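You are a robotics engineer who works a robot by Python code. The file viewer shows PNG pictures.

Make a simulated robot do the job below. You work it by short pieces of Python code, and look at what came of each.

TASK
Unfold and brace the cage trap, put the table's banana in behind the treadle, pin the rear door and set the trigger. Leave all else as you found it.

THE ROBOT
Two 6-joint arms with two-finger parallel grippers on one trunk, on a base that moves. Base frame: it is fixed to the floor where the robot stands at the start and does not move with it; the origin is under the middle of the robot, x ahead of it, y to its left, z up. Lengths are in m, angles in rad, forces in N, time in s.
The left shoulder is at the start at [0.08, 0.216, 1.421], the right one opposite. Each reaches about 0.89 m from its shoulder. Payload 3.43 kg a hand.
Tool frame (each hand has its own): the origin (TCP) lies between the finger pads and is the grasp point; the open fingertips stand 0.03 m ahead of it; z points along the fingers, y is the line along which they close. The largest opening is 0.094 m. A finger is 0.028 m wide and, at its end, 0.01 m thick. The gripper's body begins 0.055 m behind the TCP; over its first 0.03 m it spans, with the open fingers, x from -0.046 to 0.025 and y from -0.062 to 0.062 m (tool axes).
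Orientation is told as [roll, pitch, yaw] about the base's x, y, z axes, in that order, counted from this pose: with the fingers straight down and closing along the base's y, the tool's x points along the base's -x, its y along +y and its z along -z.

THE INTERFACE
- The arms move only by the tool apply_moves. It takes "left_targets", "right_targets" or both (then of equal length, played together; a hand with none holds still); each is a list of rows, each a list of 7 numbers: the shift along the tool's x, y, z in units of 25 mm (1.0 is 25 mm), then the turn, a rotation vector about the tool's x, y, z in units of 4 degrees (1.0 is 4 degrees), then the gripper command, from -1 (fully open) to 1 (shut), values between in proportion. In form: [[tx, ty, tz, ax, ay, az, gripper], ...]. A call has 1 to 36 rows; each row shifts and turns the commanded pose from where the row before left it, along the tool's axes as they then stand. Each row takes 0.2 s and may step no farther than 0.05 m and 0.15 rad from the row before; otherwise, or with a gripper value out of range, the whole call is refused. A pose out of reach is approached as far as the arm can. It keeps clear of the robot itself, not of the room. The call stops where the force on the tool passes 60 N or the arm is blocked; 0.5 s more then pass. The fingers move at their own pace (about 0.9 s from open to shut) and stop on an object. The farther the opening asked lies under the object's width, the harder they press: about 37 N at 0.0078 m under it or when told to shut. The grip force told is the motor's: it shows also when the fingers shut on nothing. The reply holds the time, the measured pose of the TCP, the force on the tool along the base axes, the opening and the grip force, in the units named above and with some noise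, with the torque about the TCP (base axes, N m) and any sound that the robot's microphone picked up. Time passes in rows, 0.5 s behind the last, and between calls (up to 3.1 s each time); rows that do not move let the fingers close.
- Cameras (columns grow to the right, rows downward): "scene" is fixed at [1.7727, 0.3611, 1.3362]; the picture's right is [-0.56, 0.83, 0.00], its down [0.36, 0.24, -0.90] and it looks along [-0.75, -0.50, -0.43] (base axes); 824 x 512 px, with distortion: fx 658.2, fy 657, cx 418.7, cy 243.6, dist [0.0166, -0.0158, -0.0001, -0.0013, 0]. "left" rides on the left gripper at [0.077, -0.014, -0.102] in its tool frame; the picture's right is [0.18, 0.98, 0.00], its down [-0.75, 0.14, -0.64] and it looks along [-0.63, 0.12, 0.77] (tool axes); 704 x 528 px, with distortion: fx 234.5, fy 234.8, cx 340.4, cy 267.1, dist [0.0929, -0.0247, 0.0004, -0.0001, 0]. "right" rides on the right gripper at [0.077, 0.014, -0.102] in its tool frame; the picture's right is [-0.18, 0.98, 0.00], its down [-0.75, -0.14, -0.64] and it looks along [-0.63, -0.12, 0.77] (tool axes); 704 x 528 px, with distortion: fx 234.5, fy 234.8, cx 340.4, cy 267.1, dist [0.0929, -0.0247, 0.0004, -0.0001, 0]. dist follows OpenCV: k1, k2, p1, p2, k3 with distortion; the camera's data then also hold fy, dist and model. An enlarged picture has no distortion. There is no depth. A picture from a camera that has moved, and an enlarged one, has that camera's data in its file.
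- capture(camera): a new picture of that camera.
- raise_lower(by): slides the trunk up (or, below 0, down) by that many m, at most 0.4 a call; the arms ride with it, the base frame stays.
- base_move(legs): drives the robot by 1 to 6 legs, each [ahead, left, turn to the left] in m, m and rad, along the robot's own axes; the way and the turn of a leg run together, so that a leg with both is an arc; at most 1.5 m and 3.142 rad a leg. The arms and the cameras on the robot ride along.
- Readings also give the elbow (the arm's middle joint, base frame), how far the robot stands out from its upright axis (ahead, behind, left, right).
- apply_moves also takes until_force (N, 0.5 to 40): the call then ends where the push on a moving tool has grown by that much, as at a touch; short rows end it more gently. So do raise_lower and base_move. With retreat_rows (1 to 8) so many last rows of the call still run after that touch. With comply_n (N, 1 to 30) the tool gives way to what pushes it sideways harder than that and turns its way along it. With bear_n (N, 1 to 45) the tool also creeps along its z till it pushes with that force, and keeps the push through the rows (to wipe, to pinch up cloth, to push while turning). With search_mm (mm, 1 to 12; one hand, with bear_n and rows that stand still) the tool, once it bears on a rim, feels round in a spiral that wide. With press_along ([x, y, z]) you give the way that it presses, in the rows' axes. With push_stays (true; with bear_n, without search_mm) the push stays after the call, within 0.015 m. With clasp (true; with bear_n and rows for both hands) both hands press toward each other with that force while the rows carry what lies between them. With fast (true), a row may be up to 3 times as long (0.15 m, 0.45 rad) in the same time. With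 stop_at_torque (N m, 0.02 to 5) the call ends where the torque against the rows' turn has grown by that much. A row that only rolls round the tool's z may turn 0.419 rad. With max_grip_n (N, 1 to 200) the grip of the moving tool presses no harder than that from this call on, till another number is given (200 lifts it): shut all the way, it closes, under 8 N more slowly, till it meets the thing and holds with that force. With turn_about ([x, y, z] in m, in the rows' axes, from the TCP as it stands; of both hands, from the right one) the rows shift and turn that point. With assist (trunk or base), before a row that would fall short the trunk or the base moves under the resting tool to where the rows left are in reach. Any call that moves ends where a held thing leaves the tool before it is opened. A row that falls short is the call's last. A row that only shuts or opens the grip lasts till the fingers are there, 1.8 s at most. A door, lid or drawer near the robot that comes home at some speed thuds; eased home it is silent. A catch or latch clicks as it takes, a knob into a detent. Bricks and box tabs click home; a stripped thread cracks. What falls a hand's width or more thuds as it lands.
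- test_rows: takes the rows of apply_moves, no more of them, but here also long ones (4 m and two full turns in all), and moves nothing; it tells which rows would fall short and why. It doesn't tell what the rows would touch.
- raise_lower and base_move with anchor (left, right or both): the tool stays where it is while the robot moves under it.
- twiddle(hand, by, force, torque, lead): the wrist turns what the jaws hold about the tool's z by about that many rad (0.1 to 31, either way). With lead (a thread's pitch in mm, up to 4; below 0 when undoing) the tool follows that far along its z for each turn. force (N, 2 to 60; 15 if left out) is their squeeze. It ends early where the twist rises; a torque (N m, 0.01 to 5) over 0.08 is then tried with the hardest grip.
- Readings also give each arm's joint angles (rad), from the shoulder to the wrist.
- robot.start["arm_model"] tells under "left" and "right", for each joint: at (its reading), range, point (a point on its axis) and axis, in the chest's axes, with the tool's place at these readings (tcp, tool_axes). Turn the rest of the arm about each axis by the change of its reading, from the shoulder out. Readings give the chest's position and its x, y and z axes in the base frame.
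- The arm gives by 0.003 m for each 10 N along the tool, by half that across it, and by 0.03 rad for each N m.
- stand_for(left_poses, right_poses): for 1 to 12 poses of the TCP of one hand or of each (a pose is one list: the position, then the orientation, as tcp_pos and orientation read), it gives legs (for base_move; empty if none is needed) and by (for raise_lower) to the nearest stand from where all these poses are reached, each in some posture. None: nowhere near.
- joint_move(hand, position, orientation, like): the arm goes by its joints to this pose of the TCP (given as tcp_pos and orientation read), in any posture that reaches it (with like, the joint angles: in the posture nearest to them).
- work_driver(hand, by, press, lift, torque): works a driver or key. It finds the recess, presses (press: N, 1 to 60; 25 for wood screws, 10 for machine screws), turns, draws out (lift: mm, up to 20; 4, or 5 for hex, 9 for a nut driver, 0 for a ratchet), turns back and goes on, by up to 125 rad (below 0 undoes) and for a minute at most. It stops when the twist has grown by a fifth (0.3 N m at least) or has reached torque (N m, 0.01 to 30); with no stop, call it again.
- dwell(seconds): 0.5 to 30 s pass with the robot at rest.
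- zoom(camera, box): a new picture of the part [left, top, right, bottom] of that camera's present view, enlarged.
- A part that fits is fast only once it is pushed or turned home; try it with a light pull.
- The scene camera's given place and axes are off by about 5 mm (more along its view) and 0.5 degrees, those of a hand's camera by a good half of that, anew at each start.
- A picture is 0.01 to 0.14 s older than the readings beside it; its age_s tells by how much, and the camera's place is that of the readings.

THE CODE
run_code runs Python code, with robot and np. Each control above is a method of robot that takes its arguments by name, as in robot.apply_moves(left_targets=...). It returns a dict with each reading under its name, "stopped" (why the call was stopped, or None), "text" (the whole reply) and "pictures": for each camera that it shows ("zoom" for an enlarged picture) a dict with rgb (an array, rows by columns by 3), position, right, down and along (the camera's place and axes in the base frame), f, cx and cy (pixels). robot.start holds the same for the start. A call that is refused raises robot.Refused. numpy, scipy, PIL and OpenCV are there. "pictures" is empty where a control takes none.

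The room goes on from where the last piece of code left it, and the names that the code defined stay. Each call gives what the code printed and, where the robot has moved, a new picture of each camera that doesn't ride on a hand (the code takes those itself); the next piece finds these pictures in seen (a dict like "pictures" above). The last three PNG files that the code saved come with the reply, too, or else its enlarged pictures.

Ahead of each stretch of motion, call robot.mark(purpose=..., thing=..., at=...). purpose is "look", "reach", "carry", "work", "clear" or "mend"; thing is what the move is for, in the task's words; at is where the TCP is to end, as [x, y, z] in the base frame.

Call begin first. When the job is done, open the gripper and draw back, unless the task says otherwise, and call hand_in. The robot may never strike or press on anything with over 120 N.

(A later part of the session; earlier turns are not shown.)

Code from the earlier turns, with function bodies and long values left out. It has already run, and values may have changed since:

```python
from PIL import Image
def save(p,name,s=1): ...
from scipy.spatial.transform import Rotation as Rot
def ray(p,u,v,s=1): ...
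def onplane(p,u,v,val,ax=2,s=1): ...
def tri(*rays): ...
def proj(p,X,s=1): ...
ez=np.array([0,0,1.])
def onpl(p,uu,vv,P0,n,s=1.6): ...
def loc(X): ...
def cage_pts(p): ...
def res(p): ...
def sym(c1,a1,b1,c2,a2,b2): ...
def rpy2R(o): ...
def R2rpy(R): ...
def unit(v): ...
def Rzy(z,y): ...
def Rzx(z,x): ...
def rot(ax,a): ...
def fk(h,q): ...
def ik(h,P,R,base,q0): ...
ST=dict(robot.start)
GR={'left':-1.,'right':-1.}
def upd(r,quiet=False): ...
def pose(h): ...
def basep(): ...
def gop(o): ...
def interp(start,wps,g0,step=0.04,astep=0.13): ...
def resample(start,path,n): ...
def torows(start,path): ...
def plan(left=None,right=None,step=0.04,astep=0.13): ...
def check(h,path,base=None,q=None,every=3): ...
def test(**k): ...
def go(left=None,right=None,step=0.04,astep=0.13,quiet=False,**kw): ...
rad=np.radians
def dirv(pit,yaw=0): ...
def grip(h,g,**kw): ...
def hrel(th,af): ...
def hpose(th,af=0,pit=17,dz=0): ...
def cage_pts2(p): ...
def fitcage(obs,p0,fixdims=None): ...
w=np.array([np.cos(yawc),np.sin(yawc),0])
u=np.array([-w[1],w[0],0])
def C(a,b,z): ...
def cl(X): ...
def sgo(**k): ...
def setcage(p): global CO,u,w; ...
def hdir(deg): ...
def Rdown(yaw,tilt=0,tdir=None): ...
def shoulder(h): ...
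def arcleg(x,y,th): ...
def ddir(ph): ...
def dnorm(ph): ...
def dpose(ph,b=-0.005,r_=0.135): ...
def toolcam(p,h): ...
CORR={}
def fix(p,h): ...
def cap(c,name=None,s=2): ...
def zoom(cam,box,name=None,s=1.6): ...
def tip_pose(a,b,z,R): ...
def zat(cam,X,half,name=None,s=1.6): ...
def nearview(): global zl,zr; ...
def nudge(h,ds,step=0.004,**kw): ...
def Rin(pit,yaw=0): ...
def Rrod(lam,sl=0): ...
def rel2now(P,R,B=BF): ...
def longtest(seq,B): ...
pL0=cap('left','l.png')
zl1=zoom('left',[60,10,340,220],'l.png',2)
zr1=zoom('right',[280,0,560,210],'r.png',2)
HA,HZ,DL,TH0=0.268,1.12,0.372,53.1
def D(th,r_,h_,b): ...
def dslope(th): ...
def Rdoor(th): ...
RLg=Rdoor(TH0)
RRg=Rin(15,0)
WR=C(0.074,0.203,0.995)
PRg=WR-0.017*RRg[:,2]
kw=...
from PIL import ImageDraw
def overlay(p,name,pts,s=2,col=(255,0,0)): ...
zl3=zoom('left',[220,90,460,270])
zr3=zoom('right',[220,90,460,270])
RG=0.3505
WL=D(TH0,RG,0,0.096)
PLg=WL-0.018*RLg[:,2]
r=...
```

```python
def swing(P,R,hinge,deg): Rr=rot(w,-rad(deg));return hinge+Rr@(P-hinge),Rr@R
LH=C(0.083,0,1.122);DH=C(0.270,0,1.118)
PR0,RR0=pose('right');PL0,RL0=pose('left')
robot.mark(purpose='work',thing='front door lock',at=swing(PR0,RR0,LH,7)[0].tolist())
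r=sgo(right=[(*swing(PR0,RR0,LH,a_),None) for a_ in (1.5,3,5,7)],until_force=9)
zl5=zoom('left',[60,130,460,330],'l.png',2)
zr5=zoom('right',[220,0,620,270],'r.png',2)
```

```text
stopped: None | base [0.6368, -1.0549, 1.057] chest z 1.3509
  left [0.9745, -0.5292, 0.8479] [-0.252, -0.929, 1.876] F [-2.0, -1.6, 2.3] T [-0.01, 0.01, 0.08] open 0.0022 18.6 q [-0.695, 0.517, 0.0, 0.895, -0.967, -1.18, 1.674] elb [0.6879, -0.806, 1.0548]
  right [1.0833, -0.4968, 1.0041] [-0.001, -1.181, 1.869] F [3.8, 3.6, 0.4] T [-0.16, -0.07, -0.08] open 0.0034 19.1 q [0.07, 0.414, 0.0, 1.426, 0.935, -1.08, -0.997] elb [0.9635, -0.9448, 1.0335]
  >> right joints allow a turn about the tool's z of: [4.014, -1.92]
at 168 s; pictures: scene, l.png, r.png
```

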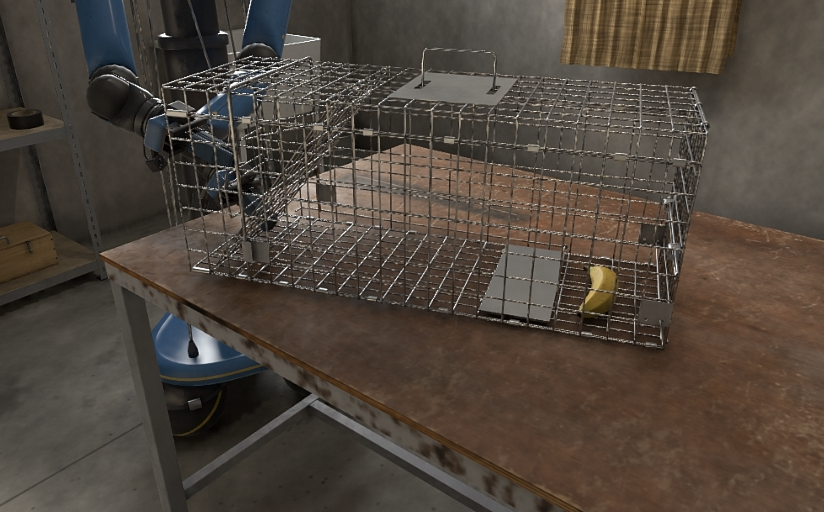

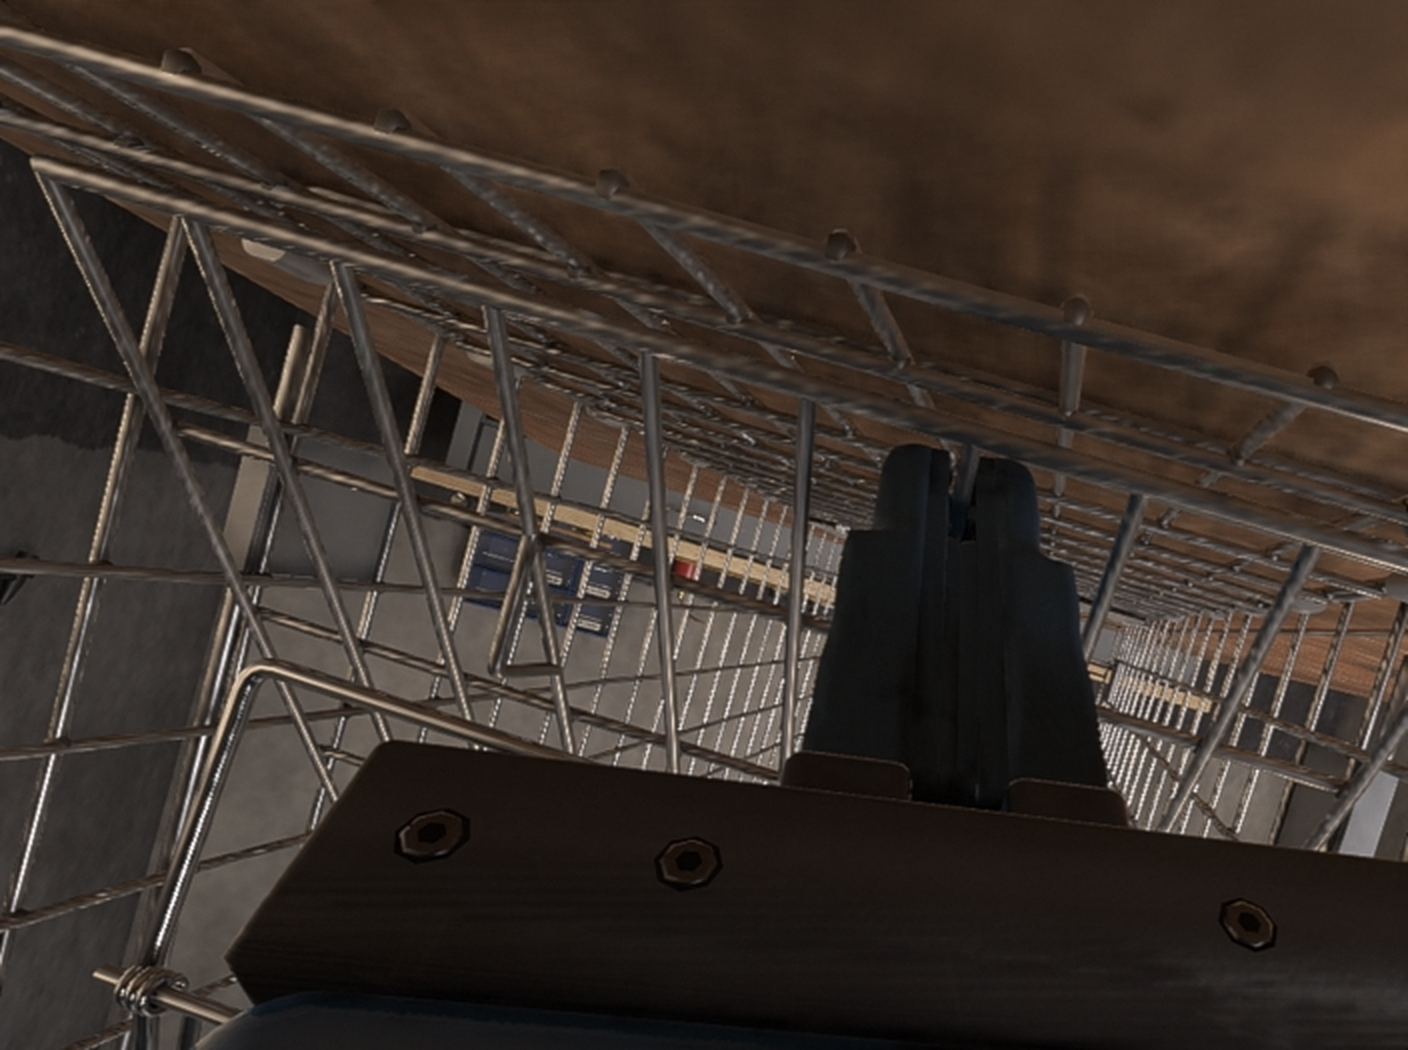

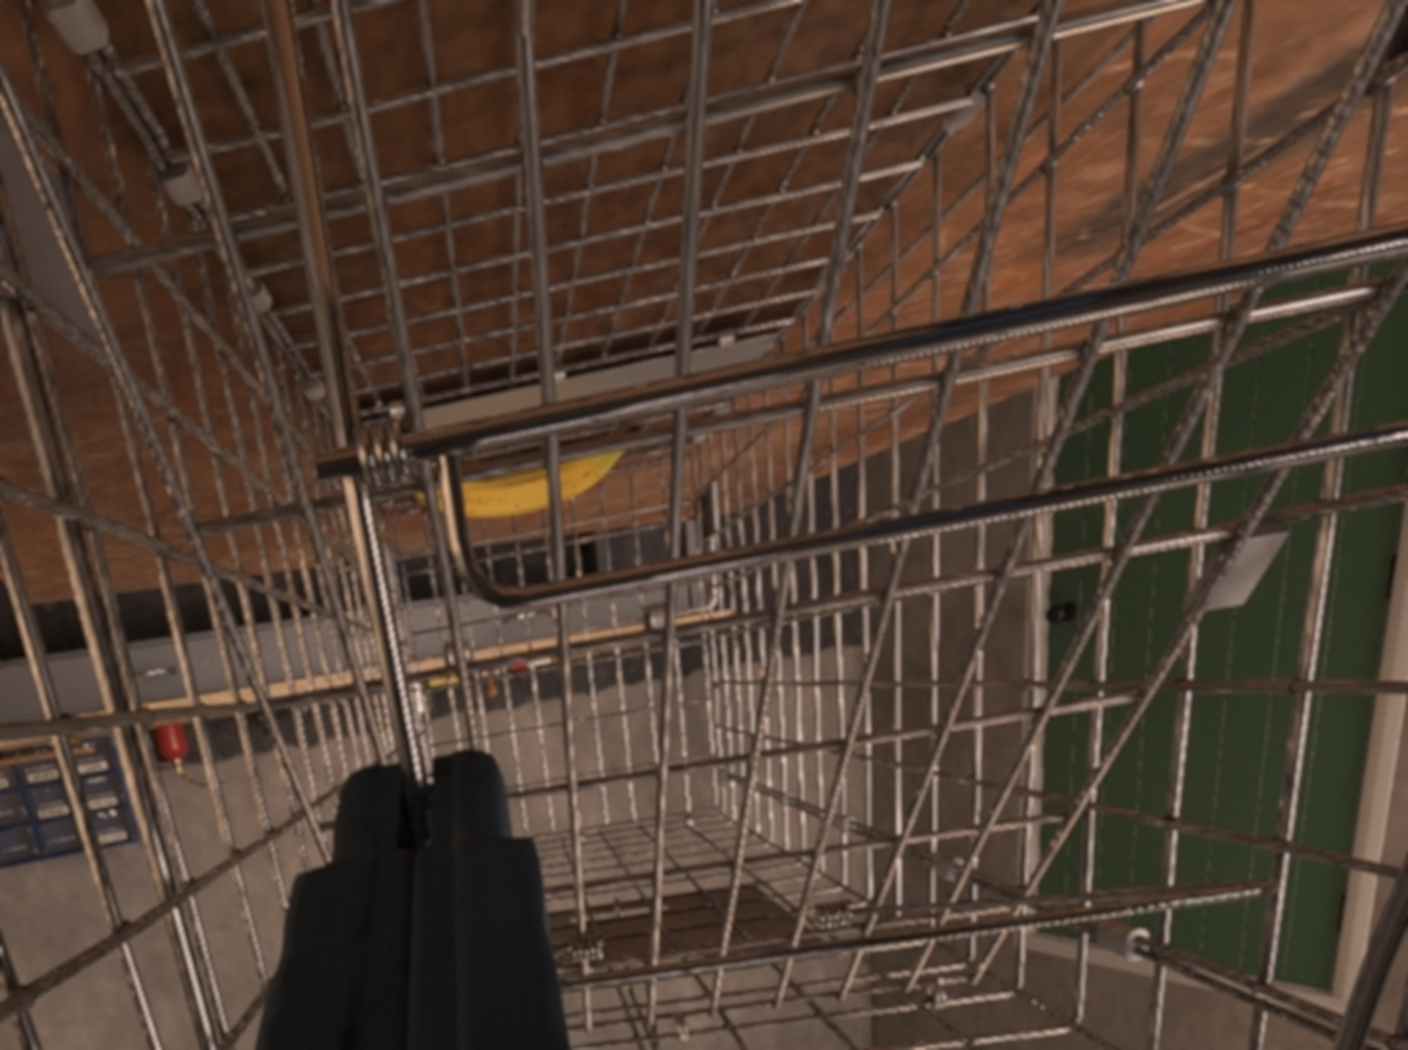

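```python
def rh(X,th):
    d=cl(X)-cl(DH);t=rad(th);return np.array([-d[0]*np.cos(t)-d[2]*np.sin(t),-d[0]*np.sin(t)+d[2]*np.cos(t)])
tip0=C(0.0805,0.1,0.890);print('tip',rh(tip0,53),'stop',rh(C(0.0715,0.1,0.884),53))
sched=[(0.7,8),(1.7,9.2),(3,10.7),(4.4,12),(5.8,13),(7.2,13.6),(8.4,13.9),(9.3,14)]
for dd,ll in sched: print(dd,ll,rh(swing(tip0,np.eye(3),LH,ll)[0],53-dd).round(4))
robot.mark(purpose='work',thing='front door',at=swing(PL0,RL0,DH,9.3)[0].tolist())
r=sgo(left=[(*swing(PL0,RL0,DH,dd),None) for dd,ll in sched],right=[(*swing(PR0,RR0,LH,ll),None) for dd,ll in sched],until_force=12)
zl5=zoom('left',[60,60,460,330],'l.png',2)
zs=zat('scene',C(0.05,0.15,0.90),110,'s1.png')
```

```text
tip [0.2961 0.0141] stop [0.3063 0.0177]
0.7 8 [0.314  0.0376]
1.7 9.2 [0.317  0.0364]
3 10.7 [0.3207 0.0345]
4.4 12 [0.324  0.0312]
5.8 13 [0.3267 0.0268]
7.2 13.6 [0.3285 0.0209]
8.4 13.9 [0.3295 0.0151]
9.3 14 [0.3299 0.0102]
stopped: None | base [0.6368, -1.0549, 1.057] chest z 1.351
  left [0.9879, -0.5658, 0.8874] [-0.248, -0.765, 1.875] F [-4.0, 1.4, 0.2] T [-0.04, 0.02, 0.07] open 0.0022 18.8 q [-0.73, 0.476, 0.0, 1.164, -0.75, -1.354, 1.503] elb [0.6791, -0.8196, 1.0453]
  right [1.0888, -0.5087, 1.01] [-0.005, -1.069, 1.87] F [3.5, 3.1, 0.1] T [-0.12, -0.02, -0.09] open 0.0034 19.3 q [0.077, 0.422, 0.0, 1.497, 0.812, -1.203, -0.894] elb [0.9683, -0.9393, 1.0365]
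  >> left joints allow a turn about the tool's z of: [4.363, -1.396]
  >> right joints allow a turn about the tool's z of: [3.84, -2.094]
at 171 s; pictures: scene, l.png, s1.png
```

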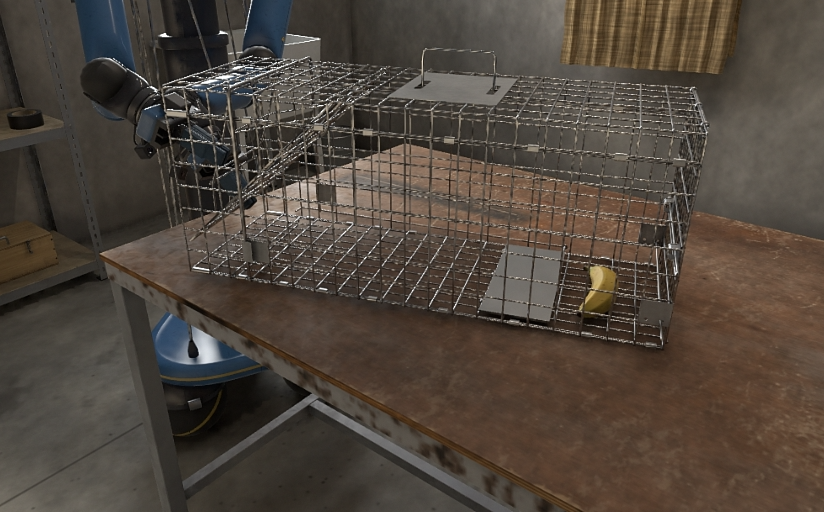

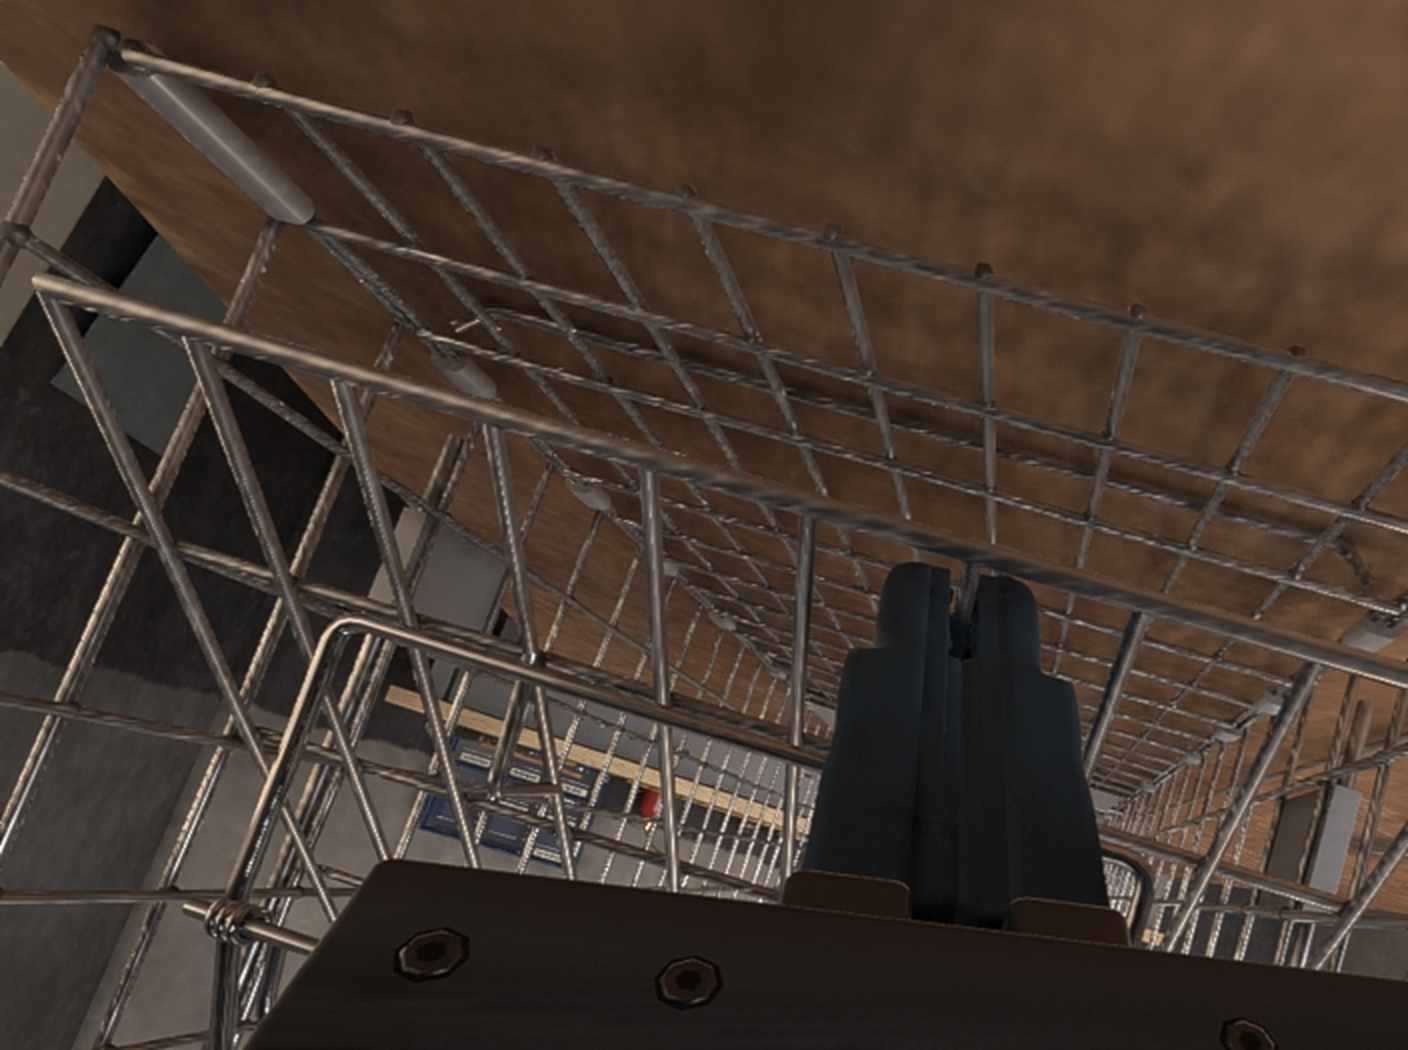

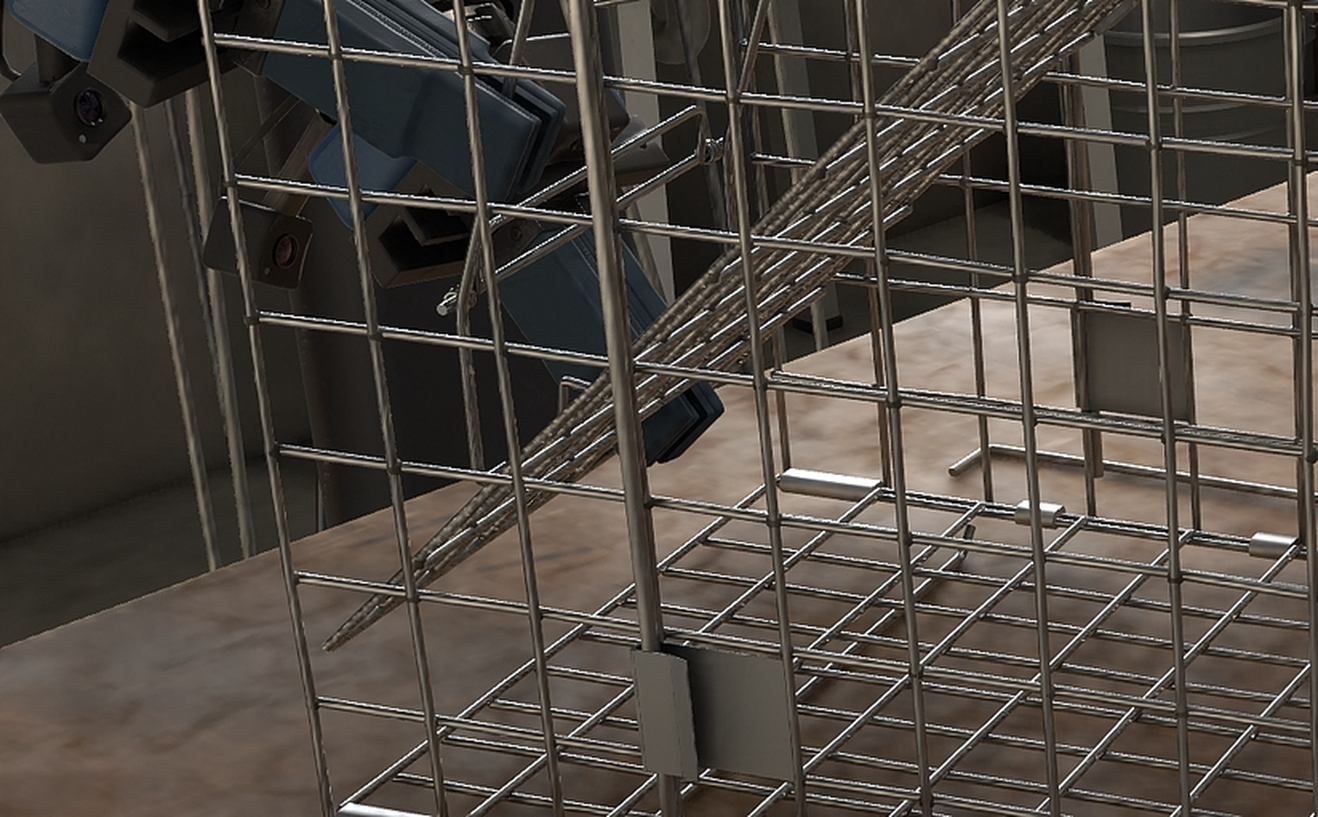

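```python
print('edge',cl(onpl(zs,330,647,C(0,0.25,0),w)).round(4),'wall pt',cl(onpl(zs,316,702,C(0,0.267,0),w)).round(4))
P,R=pose('right');RP=Rzx(dirv(18,90),-w);PP=C(0.005,0.225,0.839)
robot.mark(purpose='reach',thing='front door edge',at=PP.tolist())
r=grip('right',gop(0.016))
r=sgo(right=[(P-0.03*R[:,2],R,None,0.015),(C(-0.05,0.222,0.99),R@Rot.from_rotvec(0.25*Rot.from_matrix(R.T@RP).as_rotvec()).as_matrix(),1),(C(-0.06,0.225,0.87),RP,1),(PP-0.04*RP[:,2],RP,1,0.015)])
zl5=zoom('left',[20,20,420,290],'l.png',2)
zs=zat('scene',C(0.02,0.22,0.85),70,'s1.png')
```

```text
edge [-0.0023  0.25    0.861 ] wall pt [0.0032 0.267  0.8523]
stopped: None | base [0.6367, -1.0549, 1.057] chest z 1.351
  left [0.9879, -0.5663, 0.8882] [-0.251, -0.766, 1.875] F [-3.3, 1.8, 0.4] T [-0.01, 0.01, 0.08] open 0.0022 18.7 q [-0.73, 0.476, 0.0, 1.162, -0.75, -1.353, 1.503] elb [0.6791, -0.8196, 1.0453]
  right [1.0875, -0.5109, 1.0103] [0.0, -1.072, 1.864] F [0.3, -1.2, 0.1] T [0.0, 0.04, -0.02] open 0.0162 0.1 q [0.077, 0.419, 0.0, 1.501, 0.813, -1.201, -0.892] elb [0.9688, -0.9408, 1.034]
  >> left_mean force: [-3.67, 1.75, 0.11]
  >> right_mean force: [1.54, 1.12, 0.06]
  >> right joints allow a turn about the tool's z of: [3.84, -2.094]
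stopped: None | base [0.6368, -1.0549, 1.057] chest z 1.351
  left [0.9879, -0.5663, 0.8882] [-0.251, -0.766, 1.875] F [-2.1, 2.2, 0.3] T [-0.01, 0.01, 0.05] open 0.0022 18.9 q [-0.73, 0.476, 0.0, 1.162, -0.75, -1.353, 1.504] elb [0.6791, -0.8196, 1.0453]
  right [1.1263, -0.5622, 0.8534] [1.253, 0.0, 0.306] F [-0.3, 0.5, -1.2] T [0.01, 0.02, 0.02] open 0.0002 5.3 q [0.234, 0.38, 0.0, 0.953, 1.342, -1.009, -0.087] elb [0.9832, -0.9669, 1.0289]
  >> right joints allow a turn about the tool's z of: [2.967, -2.793]
at 177 s; pictures: scene, l.png, s1.png
```

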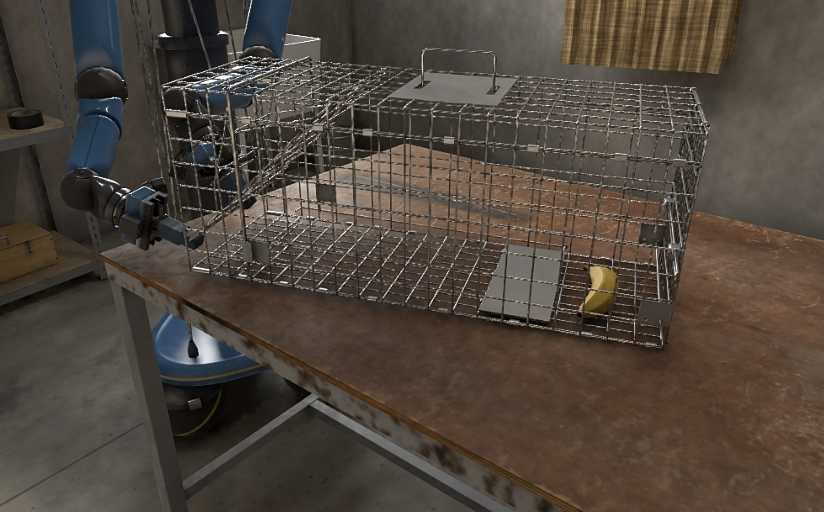

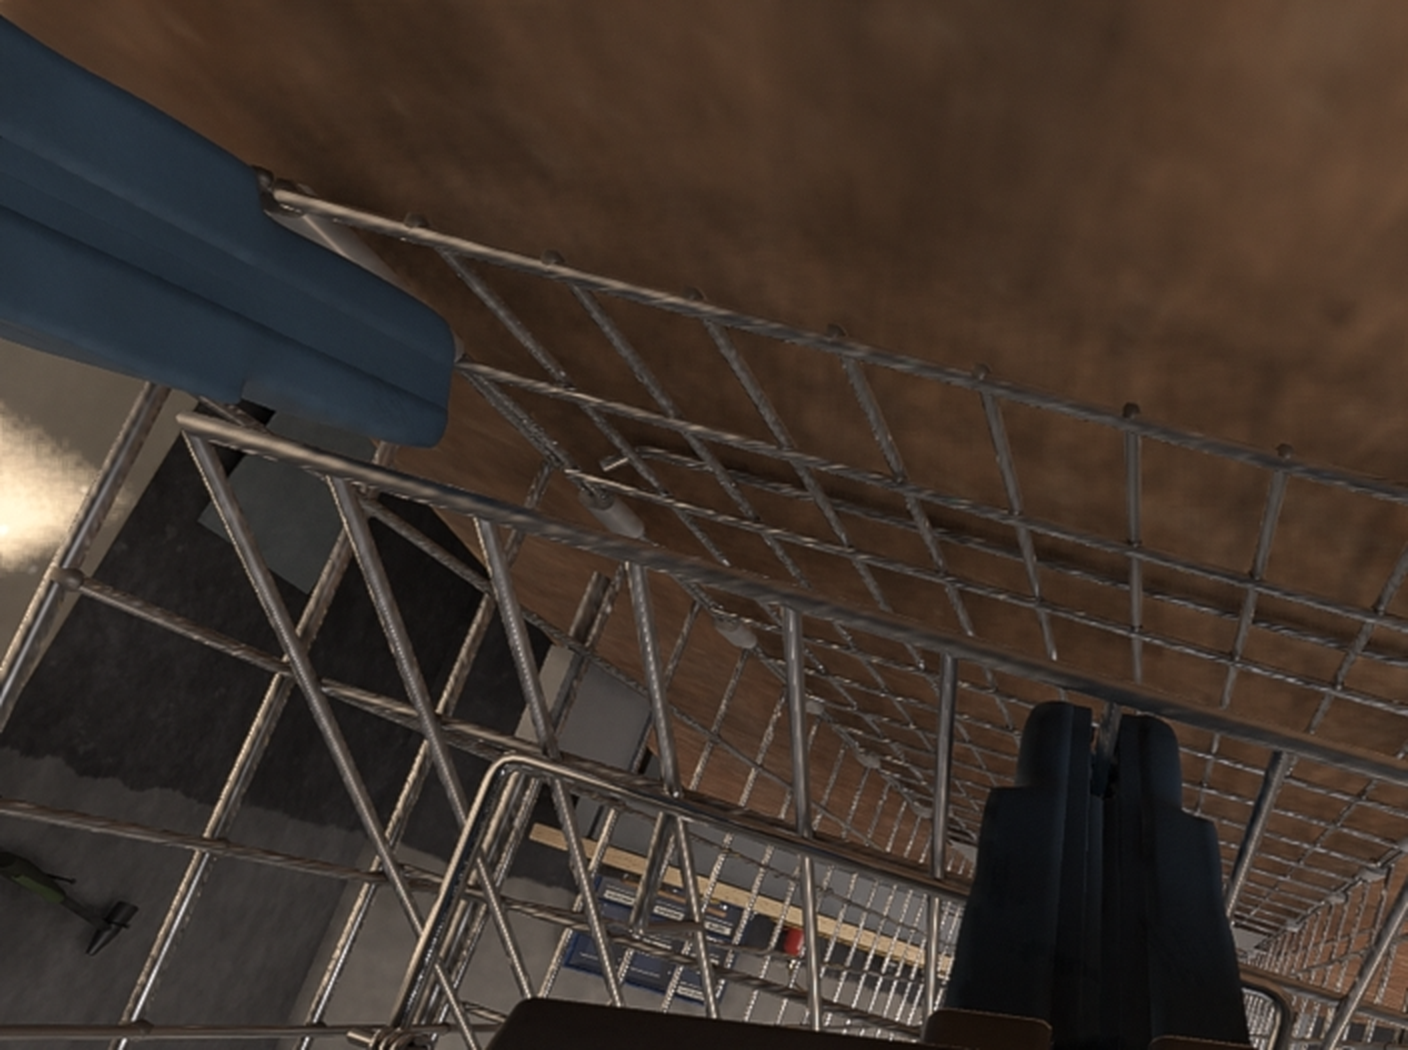

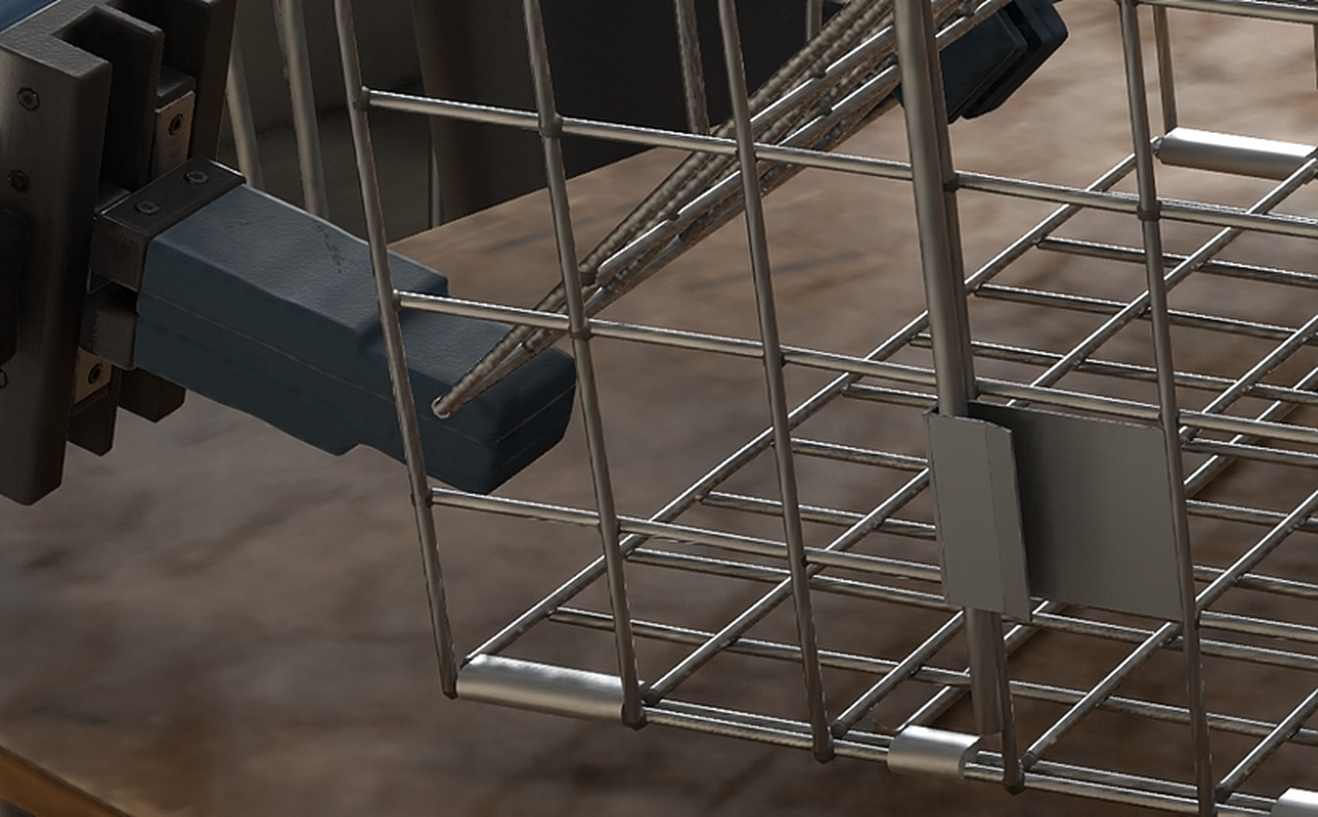

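```python
print(cl(pose('right')[0]))
r=sgo(right=[(PP-0.02*RP[:,2],RP,1,0.01),(C(0.012,0.225,0.8385),RP,1,0.005)],until_force=3)
print(cl(pose('right')[0]))
zl5=zoom('left',[20,20,420,290],'l.png',1.5)
zs=zat('scene',C(0.02,0.22,0.85),70,'s1.png')
zr5=zoom('right',[220,60,520,290],'r.png',1.5)
```

```text
[-0.033   0.2252  0.8534]
stopped: None | base [0.6368, -1.0549, 1.057] chest z 1.351
  left [0.9879, -0.5663, 0.8882] [-0.252, -0.769, 1.875] F [-2.5, 2.3, -0.2] T [-0.06, 0.04, 0.05] open 0.0022 18.6 q [-0.73, 0.476, 0.0, 1.162, -0.752, -1.353, 1.504] elb [0.6791, -0.8196, 1.0453]
  right [1.1148, -0.5193, 0.8364] [1.252, 0.0, 0.295] F [-1.2, 0.3, 0.6] T [-0.01, 0.01, 0.04] open 0.0002 5.8 q [0.155, 0.515, 0.0, 0.677, 1.457, -0.902, -0.239] elb [0.9959, -0.9265, 1.0534]
  >> right joints allow a turn about the tool's z of: [3.142, -2.618]
[0.0114 0.2267 0.8364]
at 180 s; pictures: scene, l.png, s1.png, r.png
```

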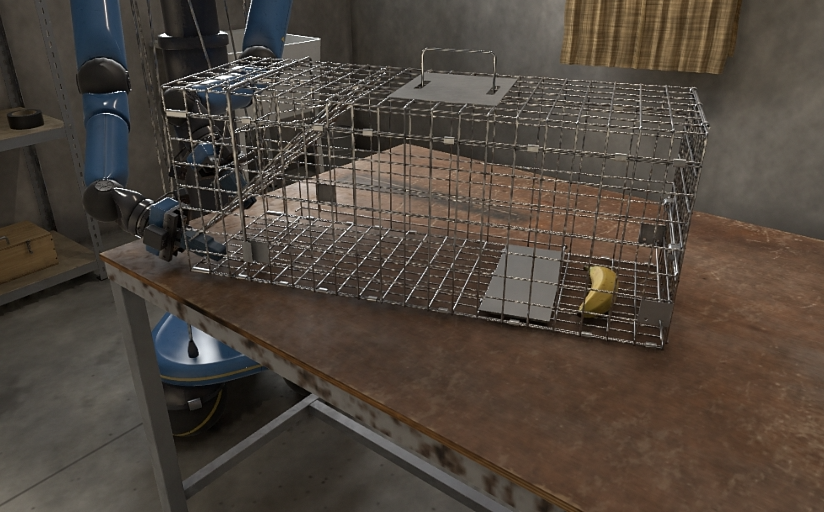

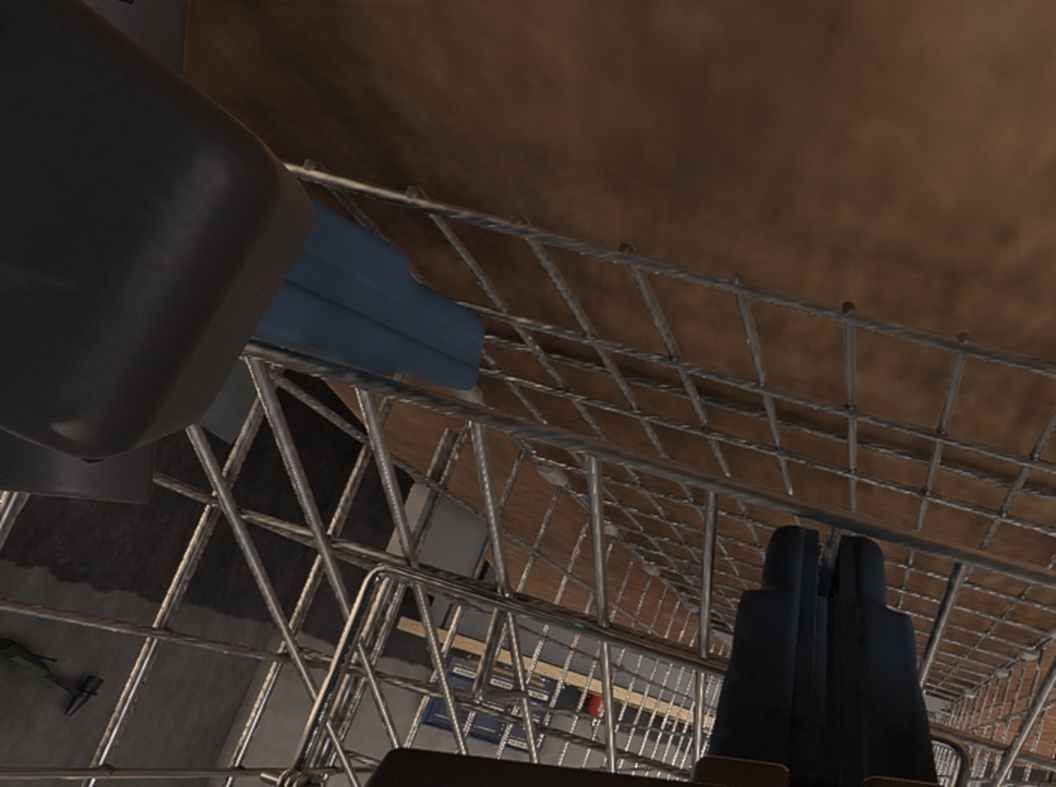

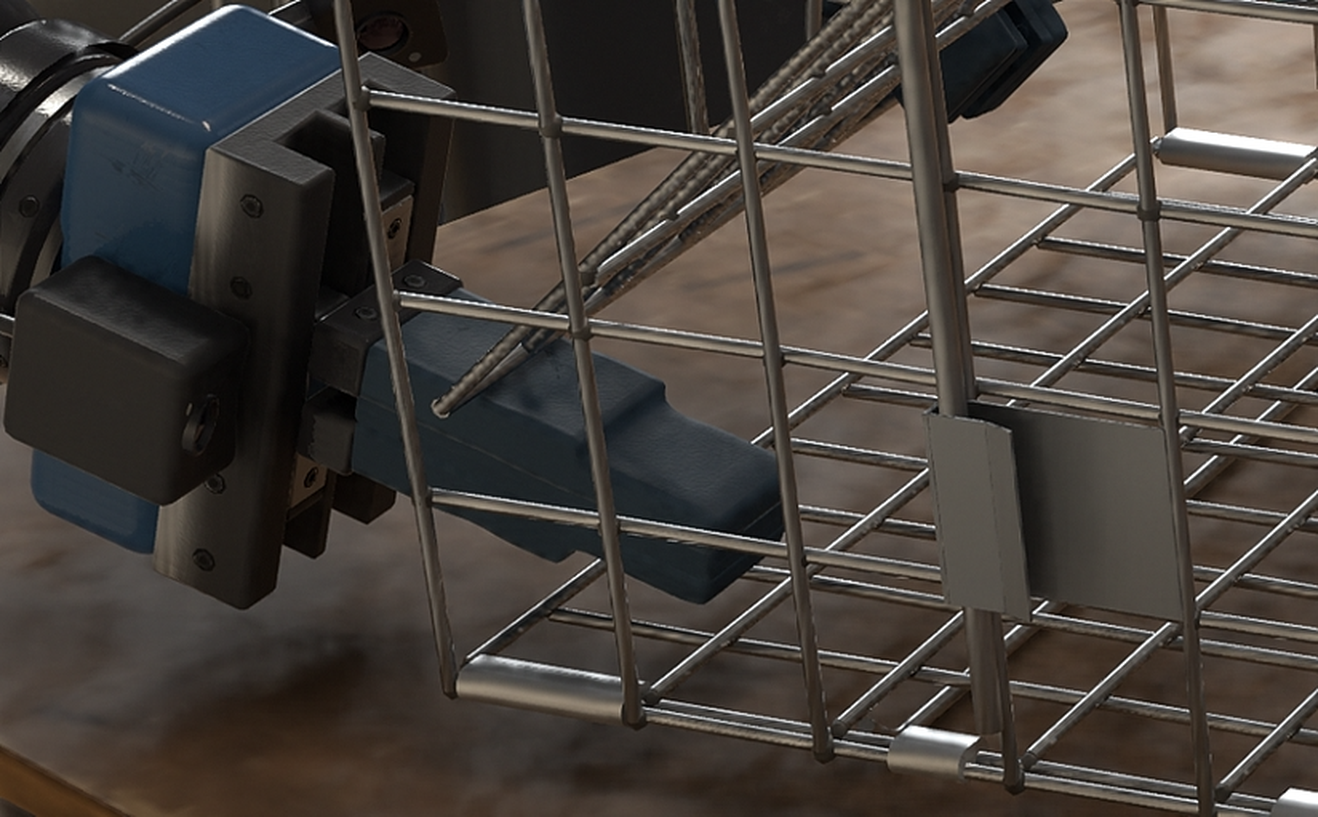

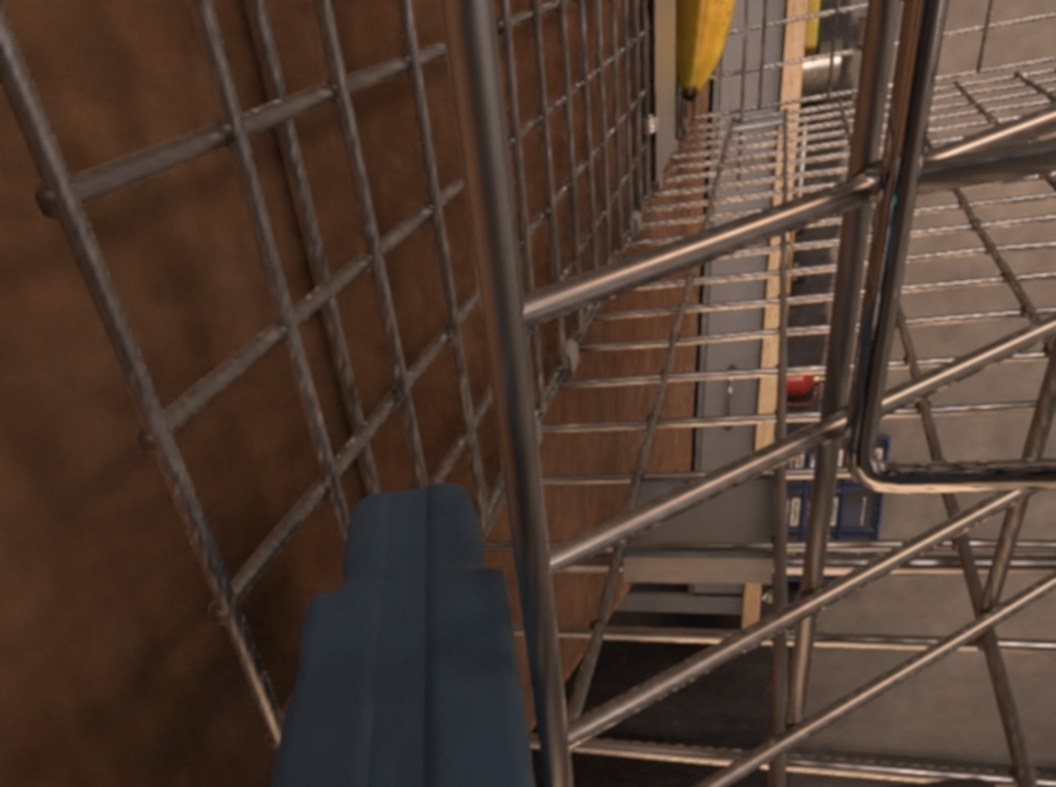

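```python
for uv,zz in (((808,100),0.8015),((760,100),0.8015),((788,250),0.803),((775,340),0.8047),((767,400),0.807)):
    print(cl(onplane(pL0,*uv,zz,2,2)).round(4))
n53=-np.sin(rad(53.1))*u+np.cos(rad(53.1))*ez
for uv in ((900,538),(932,535),(920,598),(885,602)):
    X=onpl(zr1,*uv,D(53.1,0.2,0,0),n53,2);print('tab',cl(X).round(4),rh(X,53).round(4))
RE=0.3728
def edge(th,b=0.225): return DH+b*w-RE*dslope(th)
def paddle(th,pit,roll,s,top):
    R=Rzx(dirv(pit,90),-w);Rt=Rin(pit)
    R=R@Rot.from_rotvec(roll*Rot.from_matrix(R.T@Rt).as_rotvec()).as_matrix()
    up=np.cross(w,R[:,2]);return edge(th)+s*R[:,2]-top*up,R
P,R=pose('right');d_=P-edge(43.6);print('now s,top',d_@R[:,2],-d_@np.cross(w,R[:,2]))
lift=[paddle(*a_) for a_ in ((41,14,0,0.017,0.018),(37,8,0,0.014,0.018),(32,2,0.1,0.011,0.019),(26,0,0.33,0.009,0.022),(20,0,0.58,0.007,0.022),(14,0,0.83,0.005,0.019),(9,0,1,0.003,0.016))]
for p_ in lift: print(cl(p_[0]).round(3))
Pl,Rl=pose('left')
def mixR(Ra,Rb,t): return Ra@Rot.from_rotvec(t*Rot.from_matrix(Ra.T@Rb).as_rotvec()).as_matrix()
L1=[(Pl-0.035*Rl[:,2],Rl,None,0.018),(C(-0.06,0.03,0.925),Rl,None),(C(-0.05,-0.075,0.915),mixR(Rl,Rrod(10),0.15),None)]
L2=[(C(0.10,-0.085,0.895),mixR(Rl,Rrod(10),0.7),None),(C(0.27,-0.055,0.865),Rrod(9),gop(0.014))]
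q=check('left',interp(pose('left'),L1+L2,GR['left']),every=2)
check('right',interp(pose('right'),lift,1),every=3)
test(left=L1+L2,right=lift)
```

```text
[ 0.0489 -0.0634  0.8015]
[ 0.0476 -0.0414  0.8015]
[ 0.1674 -0.054   0.803 ]
[ 0.3346 -0.0394  0.8047]
[ 0.5882 -0.0181  0.807 ]
tab [0.1555 0.0179 0.9701] [0.1871 0.0025]
tab [0.1561 0.0086 0.9709] [0.186  0.0025]
tab [0.1668 0.0082 0.9853] [0.1681 0.0025]
tab [0.1663 0.0187 0.9845] [0.169  0.0025]
now s,top 0.018514155479926506 0.019700791555184432
[0.001 0.225 0.852]
[-0.016  0.225  0.874]
[-0.036  0.225  0.901]
[-0.056  0.225  0.933]
[-0.073  0.225  0.968]
[-0.087  0.225  1.009]
[-0.095  0.225  1.044]
left 0 [ 0.987 -0.579  0.9  ] q [-0.75  0.46  0.    1.23 -0.75 -1.4   1.49] err 0.000 elb [ 0.68 -0.82  1.04] wr [ 0.98 -0.73  1.04]
left 2 [ 0.967 -0.618  0.919] q [-0.82  0.37  0.    1.42 -0.76 -1.52  1.46] err 0.000 elb [ 0.65 -0.84  1.03] wr [ 0.96 -0.77  1.06]
left 4 [ 0.913 -0.652  0.922] q [-0.85  0.21  0.    1.68 -0.73 -1.63  1.42] err 0.000 elb [ 0.6  -0.86  1.  ] wr [ 0.9  -0.79  1.07]
left 6 [ 0.844 -0.666  0.915] q [-0.82  0.02  0.    1.93 -0.65 -1.67  1.38] err 0.000 elb [ 0.53 -0.87  0.99] wr [ 0.83 -0.8   1.07]
left 8 [ 0.818 -0.596  0.905] q [-0.51  0.06  0.    1.93 -0.36 -1.64  1.18] err 0.000 elb [ 0.54 -0.85  0.99] wr [ 0.8  -0.69  1.09]
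left 10 [ 0.791 -0.526  0.895] q [-0.23  0.18  0.    1.79 -0.09 -1.68  0.99] err 0.000 elb [ 0.56 -0.81  1.  ] wr [ 0.77 -0.58  1.09]
left 12 [ 0.782 -0.457  0.883] q [-0.09  0.34  0.    1.54  0.01 -1.65  0.88] err 0.000 elb [ 0.58 -0.75  1.02] wr [ 0.76 -0.49  1.08]
left 14 [ 0.774 -0.389  0.871] q [ 0.02  0.54  0.    1.19  0.08 -1.58  0.79] err 0.000 elb [ 0.59 -0.69  1.06] wr [ 0.74 -0.41  1.07]
left 15 [ 0.77  -0.355  0.865] q [ 0.06  0.68  0.    0.94  0.12 -1.5   0.74] err 0.000 elb [ 0.6  -0.65  1.09] wr [ 0.74 -0.36  1.07]
right 0 [ 1.116 -0.53   0.852] q [ 0.18  0.47  0.    0.74  1.52 -0.95 -0.26] err 0.000 elb [ 0.99 -0.94  1.05] wr [ 1.17 -0.72  0.9 ]
right 3 [ 1.127 -0.565  0.901] q [ 0.26  0.37  0.    0.94  1.68 -1.07 -0.44] err 0.000 elb [ 0.98 -0.97  1.03] wr [ 1.19 -0.76  0.91]
right 6 [ 1.133 -0.584  0.933] q [ 0.3   0.3   0.    1.12  1.65 -1.11 -0.69] err 0.000 elb [ 0.97 -0.99  1.02] wr [ 1.19 -0.78  0.93]
right 9 [ 1.137 -0.597  0.96 ] q [ 0.32  0.27  0.    1.26  1.59 -1.13 -0.86] err 0.000 elb [ 0.96 -1.    1.01] wr [ 1.2  -0.79  0.96]
right 12 [ 1.14  -0.607  0.989] q [ 0.34  0.24  0.    1.38  1.55 -1.15 -1.05] err 0.000 elb [ 0.96 -1.01  1.01] wr [ 1.2  -0.8   0.99]
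right 15 [ 1.143 -0.616  1.02 ] q [ 0.36  0.23  0.    1.5   1.5  -1.18 -1.22] err 0.000 elb [ 0.96 -1.02  1.01] wr [ 1.2  -0.81  1.02]
right 17 [ 1.144 -0.622  1.044] q [ 0.38  0.23  0.    1.57  1.48 -1.2  -1.32] err 0.000 elb [ 0.96 -1.02  1.01] wr [ 1.2  -0.82  1.04]
18 every row is in reach
at 180 s; pictures: scene
```

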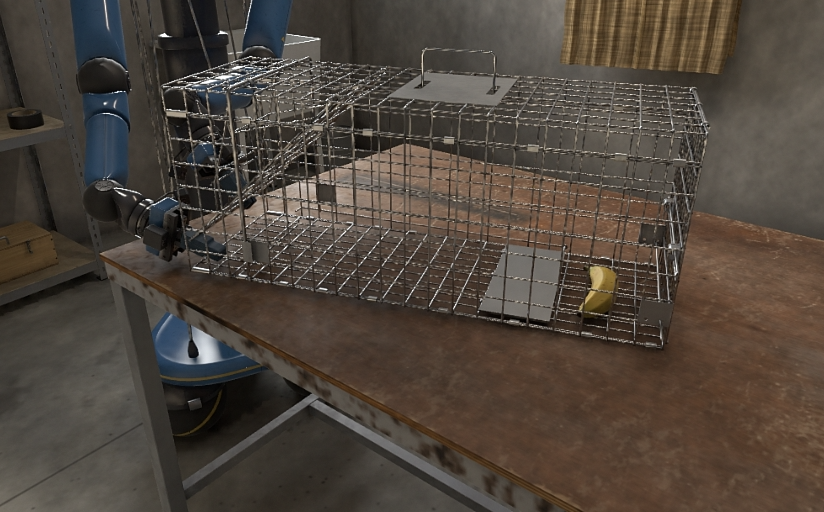

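```python
robot.mark(purpose='clear',thing='front door',at=L1[-1][0].tolist())
P,R=pose('right')
r=sgo(left=[(Pl,Rl,1),(Pl,Rl,gop(0.014)),(Pl,Rl,gop(0.014)),(Pl,Rl,gop(0.014))],right=[(P+0.002*ez,R,1)]*4,quiet=True)
Pl,Rl=pose('left');print(ST['left_opening'],ST['left_wrist_force'],ST['right_wrist_force'])
r=sgo(left=[(Pl-0.03*Rl[:,2]+0.002*Rl[:,0],Rl,None,0.01)],until_force=5,quiet=True)
if not r['stopped']:
    r=sgo(left=L1[1:])
    robot.mark(purpose='work',thing='front door',at=lift[-1][0].tolist())
    r=sgo(right=lift[:4],until_force=10)
else: print(r['text'])
cap('left','l.png',1.5)
zs=zat('scene',C(0.02,0.22,0.95),130,'s1.png')
```

```text
0.0138 [-0.5, 0.0, -0.2] [-0.5, -0.5, -2.7]
stopped: None | base [0.6368, -1.0549, 1.057] chest z 1.3498
  left [0.8444, -0.6674, 0.9174] [-0.234, -0.647, 1.861] F [0.0, 0.1, -0.1] T [-0.01, 0.0, 0.0] open 0.0138 0.1 q [-0.815, 0.023, 0.0, 1.939, -0.644, -1.681, 1.375] elb [0.5327, -0.8696, 0.9881]
  right [1.1143, -0.5204, 0.8389] [1.258, 0.002, 0.296] F [-1.2, -1.3, -2.2] T [0.03, -0.05, -0.01] open 0.0002 5.8 q [0.157, 0.511, 0.0, 0.686, 1.456, -0.906, -0.236] elb [0.9967, -0.9284, 1.054]
  >> left joints allow a turn about the tool's z of: [4.363, -1.571]
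stopped: None | base [0.6368, -1.0549, 1.057] chest z 1.3498
  left [0.8444, -0.6675, 0.9175] [-0.23, -0.647, 1.866] F [0.5, -0.8, -0.9] T [0.01, -0.01, -0.03] open 0.0138 0.1 q [-0.815, 0.024, 0.0, 1.937, -0.646, -1.682, 1.375] elb [0.5359, -0.8687, 0.9914]
  right [1.1337, -0.5854, 0.9313] [1.57, -0.519, 0.293] F [0.9, 0.7, -2.2] T [0.02, 0.03, 0.0] open 0.0002 5.1 q [0.295, 0.298, 0.0, 1.126, 1.644, -1.108, -0.682] elb [0.9698, -0.993, 1.0164]
  >> right joints allow a turn about the tool's z of: [3.665, -2.269]
at 190 s; pictures: scene, l.png, s1.png
```

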